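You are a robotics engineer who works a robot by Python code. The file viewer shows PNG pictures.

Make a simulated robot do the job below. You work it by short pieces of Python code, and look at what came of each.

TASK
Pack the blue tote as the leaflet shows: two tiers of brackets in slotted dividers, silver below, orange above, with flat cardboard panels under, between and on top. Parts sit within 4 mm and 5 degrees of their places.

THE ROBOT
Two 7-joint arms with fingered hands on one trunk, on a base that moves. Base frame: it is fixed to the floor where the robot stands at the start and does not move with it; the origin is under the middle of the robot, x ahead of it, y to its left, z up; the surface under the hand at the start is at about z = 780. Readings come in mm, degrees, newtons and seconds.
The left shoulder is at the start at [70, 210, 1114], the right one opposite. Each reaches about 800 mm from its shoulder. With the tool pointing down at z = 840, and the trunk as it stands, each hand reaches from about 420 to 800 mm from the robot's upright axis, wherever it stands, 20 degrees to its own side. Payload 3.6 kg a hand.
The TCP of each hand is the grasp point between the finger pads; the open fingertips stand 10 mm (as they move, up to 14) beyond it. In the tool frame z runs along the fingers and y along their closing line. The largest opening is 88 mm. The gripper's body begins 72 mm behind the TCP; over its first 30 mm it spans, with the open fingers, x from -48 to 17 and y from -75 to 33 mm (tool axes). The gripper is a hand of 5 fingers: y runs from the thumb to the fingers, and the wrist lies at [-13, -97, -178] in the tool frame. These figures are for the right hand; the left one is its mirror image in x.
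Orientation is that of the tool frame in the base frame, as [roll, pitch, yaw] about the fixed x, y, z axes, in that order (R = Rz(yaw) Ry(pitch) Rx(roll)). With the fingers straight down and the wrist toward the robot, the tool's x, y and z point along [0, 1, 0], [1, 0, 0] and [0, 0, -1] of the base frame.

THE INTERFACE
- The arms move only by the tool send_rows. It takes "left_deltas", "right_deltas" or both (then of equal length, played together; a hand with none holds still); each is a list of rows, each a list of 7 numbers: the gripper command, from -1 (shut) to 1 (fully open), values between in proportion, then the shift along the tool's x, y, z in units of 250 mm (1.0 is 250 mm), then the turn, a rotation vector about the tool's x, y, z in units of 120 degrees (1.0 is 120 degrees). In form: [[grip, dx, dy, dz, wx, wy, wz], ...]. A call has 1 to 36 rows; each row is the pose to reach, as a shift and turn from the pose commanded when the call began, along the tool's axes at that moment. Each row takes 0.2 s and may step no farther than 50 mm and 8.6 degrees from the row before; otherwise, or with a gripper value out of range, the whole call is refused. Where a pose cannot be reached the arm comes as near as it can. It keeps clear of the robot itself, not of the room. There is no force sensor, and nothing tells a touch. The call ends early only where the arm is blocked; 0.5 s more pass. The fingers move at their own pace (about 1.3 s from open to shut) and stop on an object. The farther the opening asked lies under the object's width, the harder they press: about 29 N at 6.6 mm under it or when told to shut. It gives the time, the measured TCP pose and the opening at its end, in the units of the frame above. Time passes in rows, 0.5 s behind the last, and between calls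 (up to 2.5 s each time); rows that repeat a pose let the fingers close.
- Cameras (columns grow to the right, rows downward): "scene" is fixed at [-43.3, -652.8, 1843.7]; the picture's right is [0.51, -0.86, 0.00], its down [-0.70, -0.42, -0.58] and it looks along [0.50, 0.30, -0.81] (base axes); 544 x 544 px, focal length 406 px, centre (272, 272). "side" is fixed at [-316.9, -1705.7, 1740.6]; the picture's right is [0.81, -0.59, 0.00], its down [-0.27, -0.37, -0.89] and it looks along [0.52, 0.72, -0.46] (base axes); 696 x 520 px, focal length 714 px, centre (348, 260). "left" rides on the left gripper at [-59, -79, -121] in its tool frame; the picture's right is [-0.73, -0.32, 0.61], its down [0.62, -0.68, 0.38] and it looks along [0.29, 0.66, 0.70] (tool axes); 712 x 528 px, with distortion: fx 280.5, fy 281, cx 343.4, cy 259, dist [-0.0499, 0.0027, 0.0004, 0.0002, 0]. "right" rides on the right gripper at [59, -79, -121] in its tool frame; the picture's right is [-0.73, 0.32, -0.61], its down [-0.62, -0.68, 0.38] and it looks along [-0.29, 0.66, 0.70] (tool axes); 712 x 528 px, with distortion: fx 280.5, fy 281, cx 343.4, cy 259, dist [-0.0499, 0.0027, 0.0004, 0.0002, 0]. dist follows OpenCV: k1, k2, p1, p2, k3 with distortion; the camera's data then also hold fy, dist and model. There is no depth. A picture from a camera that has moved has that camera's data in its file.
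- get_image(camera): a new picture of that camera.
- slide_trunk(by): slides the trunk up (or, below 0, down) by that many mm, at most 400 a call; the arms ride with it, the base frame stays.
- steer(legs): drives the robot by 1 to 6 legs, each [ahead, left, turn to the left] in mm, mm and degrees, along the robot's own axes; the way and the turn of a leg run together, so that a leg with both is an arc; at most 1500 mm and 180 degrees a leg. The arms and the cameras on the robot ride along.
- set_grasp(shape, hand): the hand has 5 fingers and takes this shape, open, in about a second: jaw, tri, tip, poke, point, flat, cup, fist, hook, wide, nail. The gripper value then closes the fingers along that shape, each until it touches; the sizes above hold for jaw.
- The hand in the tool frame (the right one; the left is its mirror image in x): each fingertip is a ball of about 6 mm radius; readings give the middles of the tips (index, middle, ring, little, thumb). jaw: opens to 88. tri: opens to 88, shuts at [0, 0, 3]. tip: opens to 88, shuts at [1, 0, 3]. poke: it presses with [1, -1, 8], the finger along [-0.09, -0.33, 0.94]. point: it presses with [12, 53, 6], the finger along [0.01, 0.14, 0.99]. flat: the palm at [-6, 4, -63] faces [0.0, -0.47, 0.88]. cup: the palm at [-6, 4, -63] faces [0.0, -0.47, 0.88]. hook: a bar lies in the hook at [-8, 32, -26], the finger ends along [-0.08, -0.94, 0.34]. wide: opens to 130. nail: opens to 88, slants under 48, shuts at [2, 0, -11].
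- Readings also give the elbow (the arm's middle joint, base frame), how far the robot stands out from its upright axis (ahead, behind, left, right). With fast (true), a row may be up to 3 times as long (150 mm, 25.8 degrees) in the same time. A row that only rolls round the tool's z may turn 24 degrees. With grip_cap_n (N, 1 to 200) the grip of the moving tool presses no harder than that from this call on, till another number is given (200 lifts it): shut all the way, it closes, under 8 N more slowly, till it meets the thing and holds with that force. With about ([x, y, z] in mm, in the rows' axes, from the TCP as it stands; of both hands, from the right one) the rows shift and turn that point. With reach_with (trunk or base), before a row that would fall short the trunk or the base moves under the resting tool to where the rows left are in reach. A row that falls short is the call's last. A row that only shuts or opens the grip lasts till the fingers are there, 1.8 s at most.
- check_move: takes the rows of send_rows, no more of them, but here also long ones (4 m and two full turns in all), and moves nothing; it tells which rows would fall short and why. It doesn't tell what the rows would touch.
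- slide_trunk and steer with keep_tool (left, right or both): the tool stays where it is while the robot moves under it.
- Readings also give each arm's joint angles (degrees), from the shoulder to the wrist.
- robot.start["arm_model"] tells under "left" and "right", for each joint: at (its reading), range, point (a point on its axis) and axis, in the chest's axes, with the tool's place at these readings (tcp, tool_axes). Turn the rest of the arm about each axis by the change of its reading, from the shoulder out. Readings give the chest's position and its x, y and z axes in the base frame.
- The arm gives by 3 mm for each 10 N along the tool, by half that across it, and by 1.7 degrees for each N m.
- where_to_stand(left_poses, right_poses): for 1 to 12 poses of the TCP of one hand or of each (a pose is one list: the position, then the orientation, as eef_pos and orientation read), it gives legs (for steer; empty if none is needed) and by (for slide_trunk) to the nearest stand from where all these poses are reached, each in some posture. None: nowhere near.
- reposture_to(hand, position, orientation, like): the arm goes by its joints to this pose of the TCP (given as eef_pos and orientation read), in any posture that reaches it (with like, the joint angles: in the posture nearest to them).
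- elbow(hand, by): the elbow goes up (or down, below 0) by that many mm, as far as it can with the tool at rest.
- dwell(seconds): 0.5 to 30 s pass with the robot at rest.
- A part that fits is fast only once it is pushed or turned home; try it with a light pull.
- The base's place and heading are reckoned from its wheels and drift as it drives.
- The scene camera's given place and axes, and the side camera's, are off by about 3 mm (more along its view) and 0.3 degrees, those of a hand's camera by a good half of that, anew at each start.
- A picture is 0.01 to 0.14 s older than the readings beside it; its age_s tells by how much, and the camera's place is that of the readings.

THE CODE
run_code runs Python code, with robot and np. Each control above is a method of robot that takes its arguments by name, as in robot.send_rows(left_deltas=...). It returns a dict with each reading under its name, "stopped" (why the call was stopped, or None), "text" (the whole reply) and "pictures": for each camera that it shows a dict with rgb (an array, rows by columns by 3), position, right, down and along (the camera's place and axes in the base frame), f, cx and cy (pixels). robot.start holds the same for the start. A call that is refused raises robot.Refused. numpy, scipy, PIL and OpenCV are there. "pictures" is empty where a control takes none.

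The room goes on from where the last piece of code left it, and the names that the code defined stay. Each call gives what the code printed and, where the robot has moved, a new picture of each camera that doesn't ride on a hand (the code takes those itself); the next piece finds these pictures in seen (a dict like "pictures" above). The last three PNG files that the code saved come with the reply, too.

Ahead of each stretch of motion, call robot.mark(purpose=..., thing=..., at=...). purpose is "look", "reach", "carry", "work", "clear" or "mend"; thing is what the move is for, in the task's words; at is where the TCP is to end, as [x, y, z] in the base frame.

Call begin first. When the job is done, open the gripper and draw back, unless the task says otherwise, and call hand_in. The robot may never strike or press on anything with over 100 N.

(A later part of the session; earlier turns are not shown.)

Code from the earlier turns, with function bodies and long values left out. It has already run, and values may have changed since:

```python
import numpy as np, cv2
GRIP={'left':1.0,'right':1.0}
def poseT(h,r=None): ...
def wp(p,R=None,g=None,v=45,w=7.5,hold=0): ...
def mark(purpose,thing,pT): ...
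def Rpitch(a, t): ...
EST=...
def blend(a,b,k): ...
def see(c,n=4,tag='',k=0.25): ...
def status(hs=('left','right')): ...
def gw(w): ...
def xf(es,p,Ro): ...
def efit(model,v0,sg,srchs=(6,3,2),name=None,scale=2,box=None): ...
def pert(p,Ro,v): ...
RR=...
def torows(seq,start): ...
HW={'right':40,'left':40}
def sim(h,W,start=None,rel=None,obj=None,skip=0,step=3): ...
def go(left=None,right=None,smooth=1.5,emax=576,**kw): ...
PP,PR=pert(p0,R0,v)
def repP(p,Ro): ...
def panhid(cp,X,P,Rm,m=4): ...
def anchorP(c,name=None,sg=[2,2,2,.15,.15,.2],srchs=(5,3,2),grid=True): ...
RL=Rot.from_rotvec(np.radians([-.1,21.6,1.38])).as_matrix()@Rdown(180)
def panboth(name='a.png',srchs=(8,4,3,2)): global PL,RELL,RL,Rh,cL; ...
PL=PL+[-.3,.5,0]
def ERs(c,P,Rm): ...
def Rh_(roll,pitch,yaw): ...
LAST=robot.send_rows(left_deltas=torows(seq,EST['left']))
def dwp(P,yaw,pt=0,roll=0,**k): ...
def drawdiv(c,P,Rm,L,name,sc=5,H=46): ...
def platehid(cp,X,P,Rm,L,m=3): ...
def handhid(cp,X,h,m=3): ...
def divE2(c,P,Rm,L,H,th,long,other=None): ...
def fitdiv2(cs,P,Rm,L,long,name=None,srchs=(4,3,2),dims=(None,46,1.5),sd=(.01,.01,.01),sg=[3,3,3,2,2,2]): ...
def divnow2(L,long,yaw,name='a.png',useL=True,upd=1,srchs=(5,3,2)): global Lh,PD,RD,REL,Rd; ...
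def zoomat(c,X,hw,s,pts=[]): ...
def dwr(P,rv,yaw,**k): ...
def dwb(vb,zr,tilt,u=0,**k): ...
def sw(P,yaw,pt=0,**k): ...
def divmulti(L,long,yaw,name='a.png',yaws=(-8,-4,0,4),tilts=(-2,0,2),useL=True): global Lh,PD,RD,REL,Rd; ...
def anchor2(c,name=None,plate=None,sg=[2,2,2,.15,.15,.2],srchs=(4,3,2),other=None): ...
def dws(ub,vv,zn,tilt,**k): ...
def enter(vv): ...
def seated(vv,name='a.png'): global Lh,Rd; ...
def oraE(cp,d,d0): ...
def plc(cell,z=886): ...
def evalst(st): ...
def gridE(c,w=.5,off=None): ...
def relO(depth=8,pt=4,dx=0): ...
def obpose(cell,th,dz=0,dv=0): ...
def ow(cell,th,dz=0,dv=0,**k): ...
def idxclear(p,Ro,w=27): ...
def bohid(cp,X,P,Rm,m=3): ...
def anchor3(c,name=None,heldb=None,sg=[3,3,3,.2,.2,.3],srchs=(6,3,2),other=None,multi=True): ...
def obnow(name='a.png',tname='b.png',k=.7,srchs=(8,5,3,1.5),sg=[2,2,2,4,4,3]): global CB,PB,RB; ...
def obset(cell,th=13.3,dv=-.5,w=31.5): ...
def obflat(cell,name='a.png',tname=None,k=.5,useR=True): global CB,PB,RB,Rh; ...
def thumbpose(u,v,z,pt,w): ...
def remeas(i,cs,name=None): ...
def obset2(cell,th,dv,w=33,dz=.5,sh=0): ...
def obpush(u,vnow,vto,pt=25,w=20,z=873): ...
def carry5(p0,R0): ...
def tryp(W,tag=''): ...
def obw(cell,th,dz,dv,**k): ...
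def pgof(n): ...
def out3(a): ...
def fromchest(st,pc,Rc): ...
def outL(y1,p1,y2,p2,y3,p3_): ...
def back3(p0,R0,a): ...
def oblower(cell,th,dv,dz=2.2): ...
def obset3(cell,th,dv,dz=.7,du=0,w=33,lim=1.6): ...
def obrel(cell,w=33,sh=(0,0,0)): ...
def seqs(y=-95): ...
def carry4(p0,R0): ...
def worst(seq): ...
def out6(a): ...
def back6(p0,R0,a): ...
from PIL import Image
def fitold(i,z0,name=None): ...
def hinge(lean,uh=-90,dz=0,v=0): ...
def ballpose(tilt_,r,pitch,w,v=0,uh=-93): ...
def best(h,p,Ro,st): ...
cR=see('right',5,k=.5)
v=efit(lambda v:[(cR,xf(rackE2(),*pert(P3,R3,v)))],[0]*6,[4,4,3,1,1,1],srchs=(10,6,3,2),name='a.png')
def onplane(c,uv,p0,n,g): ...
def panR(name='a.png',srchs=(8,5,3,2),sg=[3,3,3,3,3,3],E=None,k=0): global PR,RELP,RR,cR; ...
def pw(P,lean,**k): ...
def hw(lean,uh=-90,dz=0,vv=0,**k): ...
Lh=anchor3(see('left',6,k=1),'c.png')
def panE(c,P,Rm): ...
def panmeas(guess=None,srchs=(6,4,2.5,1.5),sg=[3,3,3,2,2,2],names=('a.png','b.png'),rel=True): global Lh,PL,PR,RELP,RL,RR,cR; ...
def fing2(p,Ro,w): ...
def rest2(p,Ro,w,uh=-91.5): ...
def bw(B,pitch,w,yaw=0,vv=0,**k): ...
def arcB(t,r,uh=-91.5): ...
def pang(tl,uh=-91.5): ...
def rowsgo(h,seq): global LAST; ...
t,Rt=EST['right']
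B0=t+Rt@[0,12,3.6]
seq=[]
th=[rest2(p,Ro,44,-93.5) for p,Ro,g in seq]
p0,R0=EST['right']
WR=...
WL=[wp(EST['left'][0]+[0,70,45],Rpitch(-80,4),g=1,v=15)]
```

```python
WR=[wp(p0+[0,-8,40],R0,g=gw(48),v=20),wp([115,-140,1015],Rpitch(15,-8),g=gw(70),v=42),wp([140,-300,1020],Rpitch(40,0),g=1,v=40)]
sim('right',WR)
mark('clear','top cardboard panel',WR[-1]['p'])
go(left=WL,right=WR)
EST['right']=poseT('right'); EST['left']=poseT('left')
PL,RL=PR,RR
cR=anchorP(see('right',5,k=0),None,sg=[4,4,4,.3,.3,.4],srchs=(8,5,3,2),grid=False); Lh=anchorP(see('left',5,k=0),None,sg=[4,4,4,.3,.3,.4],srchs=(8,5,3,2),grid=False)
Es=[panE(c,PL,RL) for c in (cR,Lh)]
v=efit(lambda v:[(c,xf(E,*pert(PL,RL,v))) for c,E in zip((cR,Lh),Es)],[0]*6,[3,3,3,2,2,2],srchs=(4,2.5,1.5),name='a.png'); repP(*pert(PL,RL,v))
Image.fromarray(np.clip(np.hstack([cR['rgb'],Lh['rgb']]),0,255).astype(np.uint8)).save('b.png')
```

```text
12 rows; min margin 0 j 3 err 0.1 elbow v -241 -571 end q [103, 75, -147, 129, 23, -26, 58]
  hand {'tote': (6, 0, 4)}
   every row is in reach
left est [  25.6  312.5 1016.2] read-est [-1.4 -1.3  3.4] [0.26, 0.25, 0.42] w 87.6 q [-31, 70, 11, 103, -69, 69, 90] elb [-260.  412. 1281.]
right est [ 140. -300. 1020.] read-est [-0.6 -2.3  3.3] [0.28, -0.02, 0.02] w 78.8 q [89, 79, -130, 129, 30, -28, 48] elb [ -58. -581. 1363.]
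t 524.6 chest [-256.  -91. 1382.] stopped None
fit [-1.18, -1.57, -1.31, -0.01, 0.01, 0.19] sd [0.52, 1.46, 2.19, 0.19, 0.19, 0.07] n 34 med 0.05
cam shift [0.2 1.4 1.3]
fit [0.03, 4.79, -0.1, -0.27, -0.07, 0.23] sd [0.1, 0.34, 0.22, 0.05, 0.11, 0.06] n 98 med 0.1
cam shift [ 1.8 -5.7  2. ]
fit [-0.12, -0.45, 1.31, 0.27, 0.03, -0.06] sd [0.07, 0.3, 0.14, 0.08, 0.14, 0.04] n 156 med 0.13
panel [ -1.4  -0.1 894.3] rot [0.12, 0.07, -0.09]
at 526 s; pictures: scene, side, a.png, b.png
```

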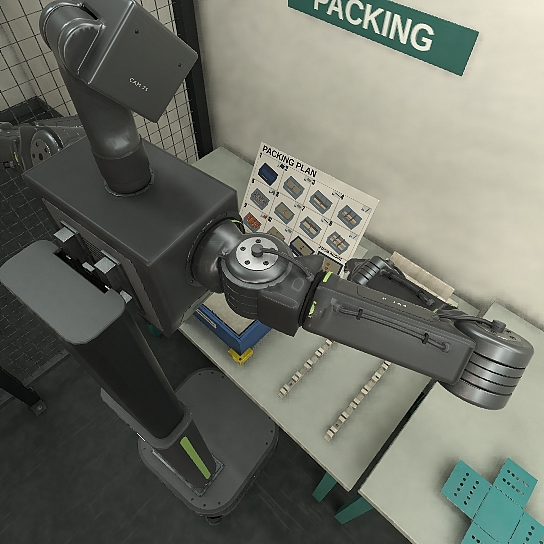

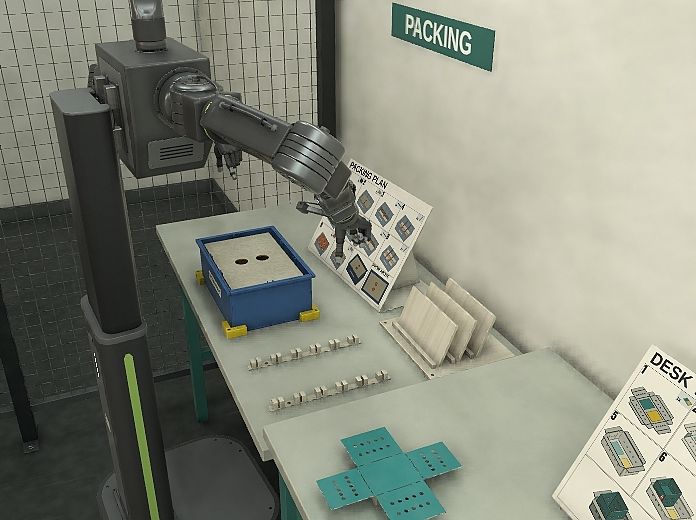

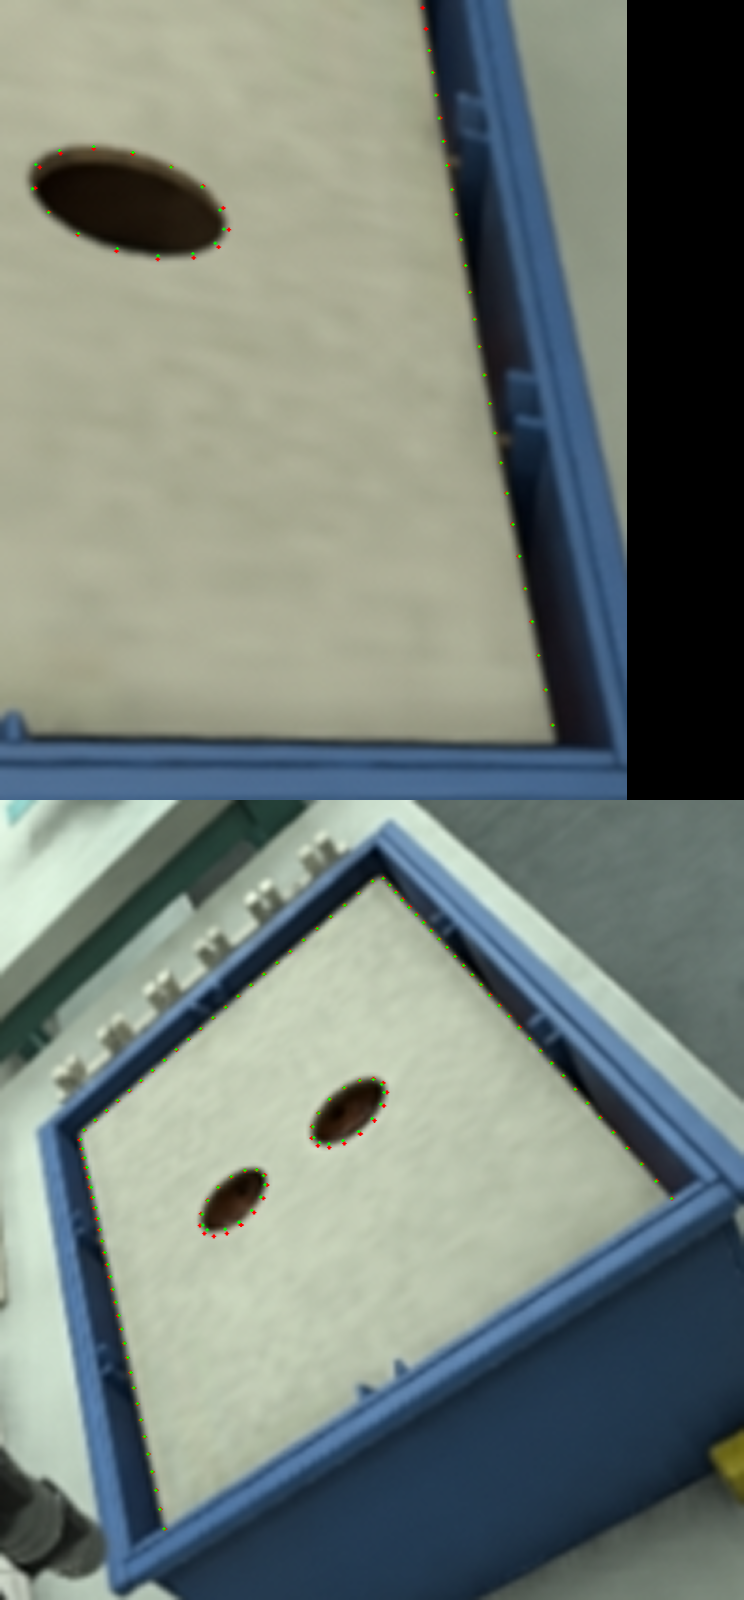

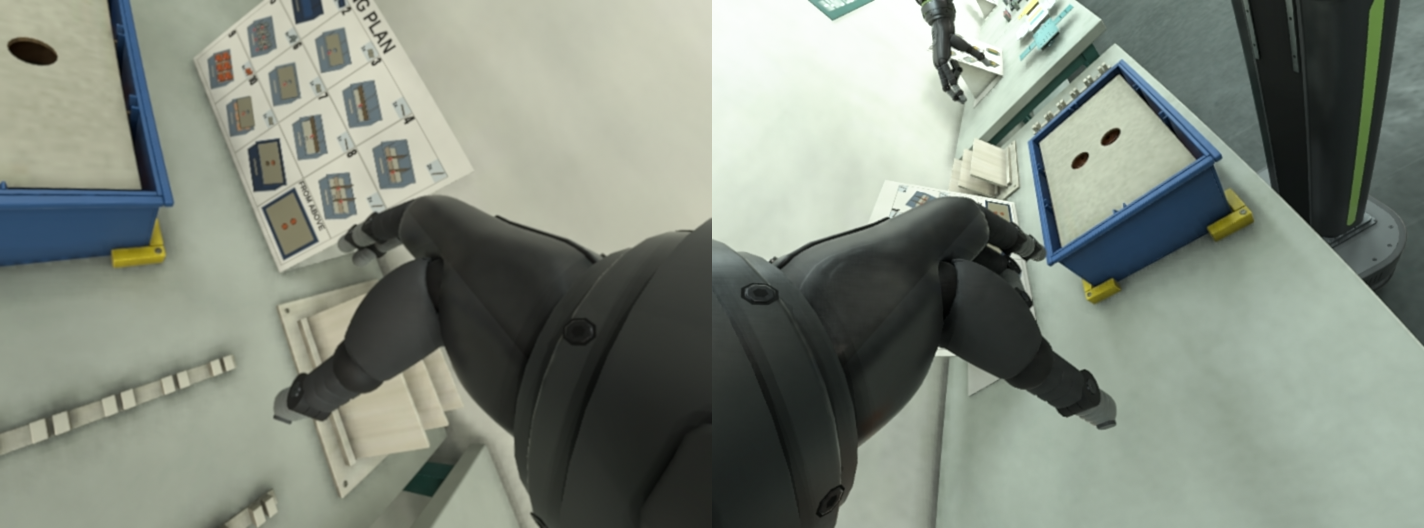

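Request:
hand_in()

```text
Handed in.
```

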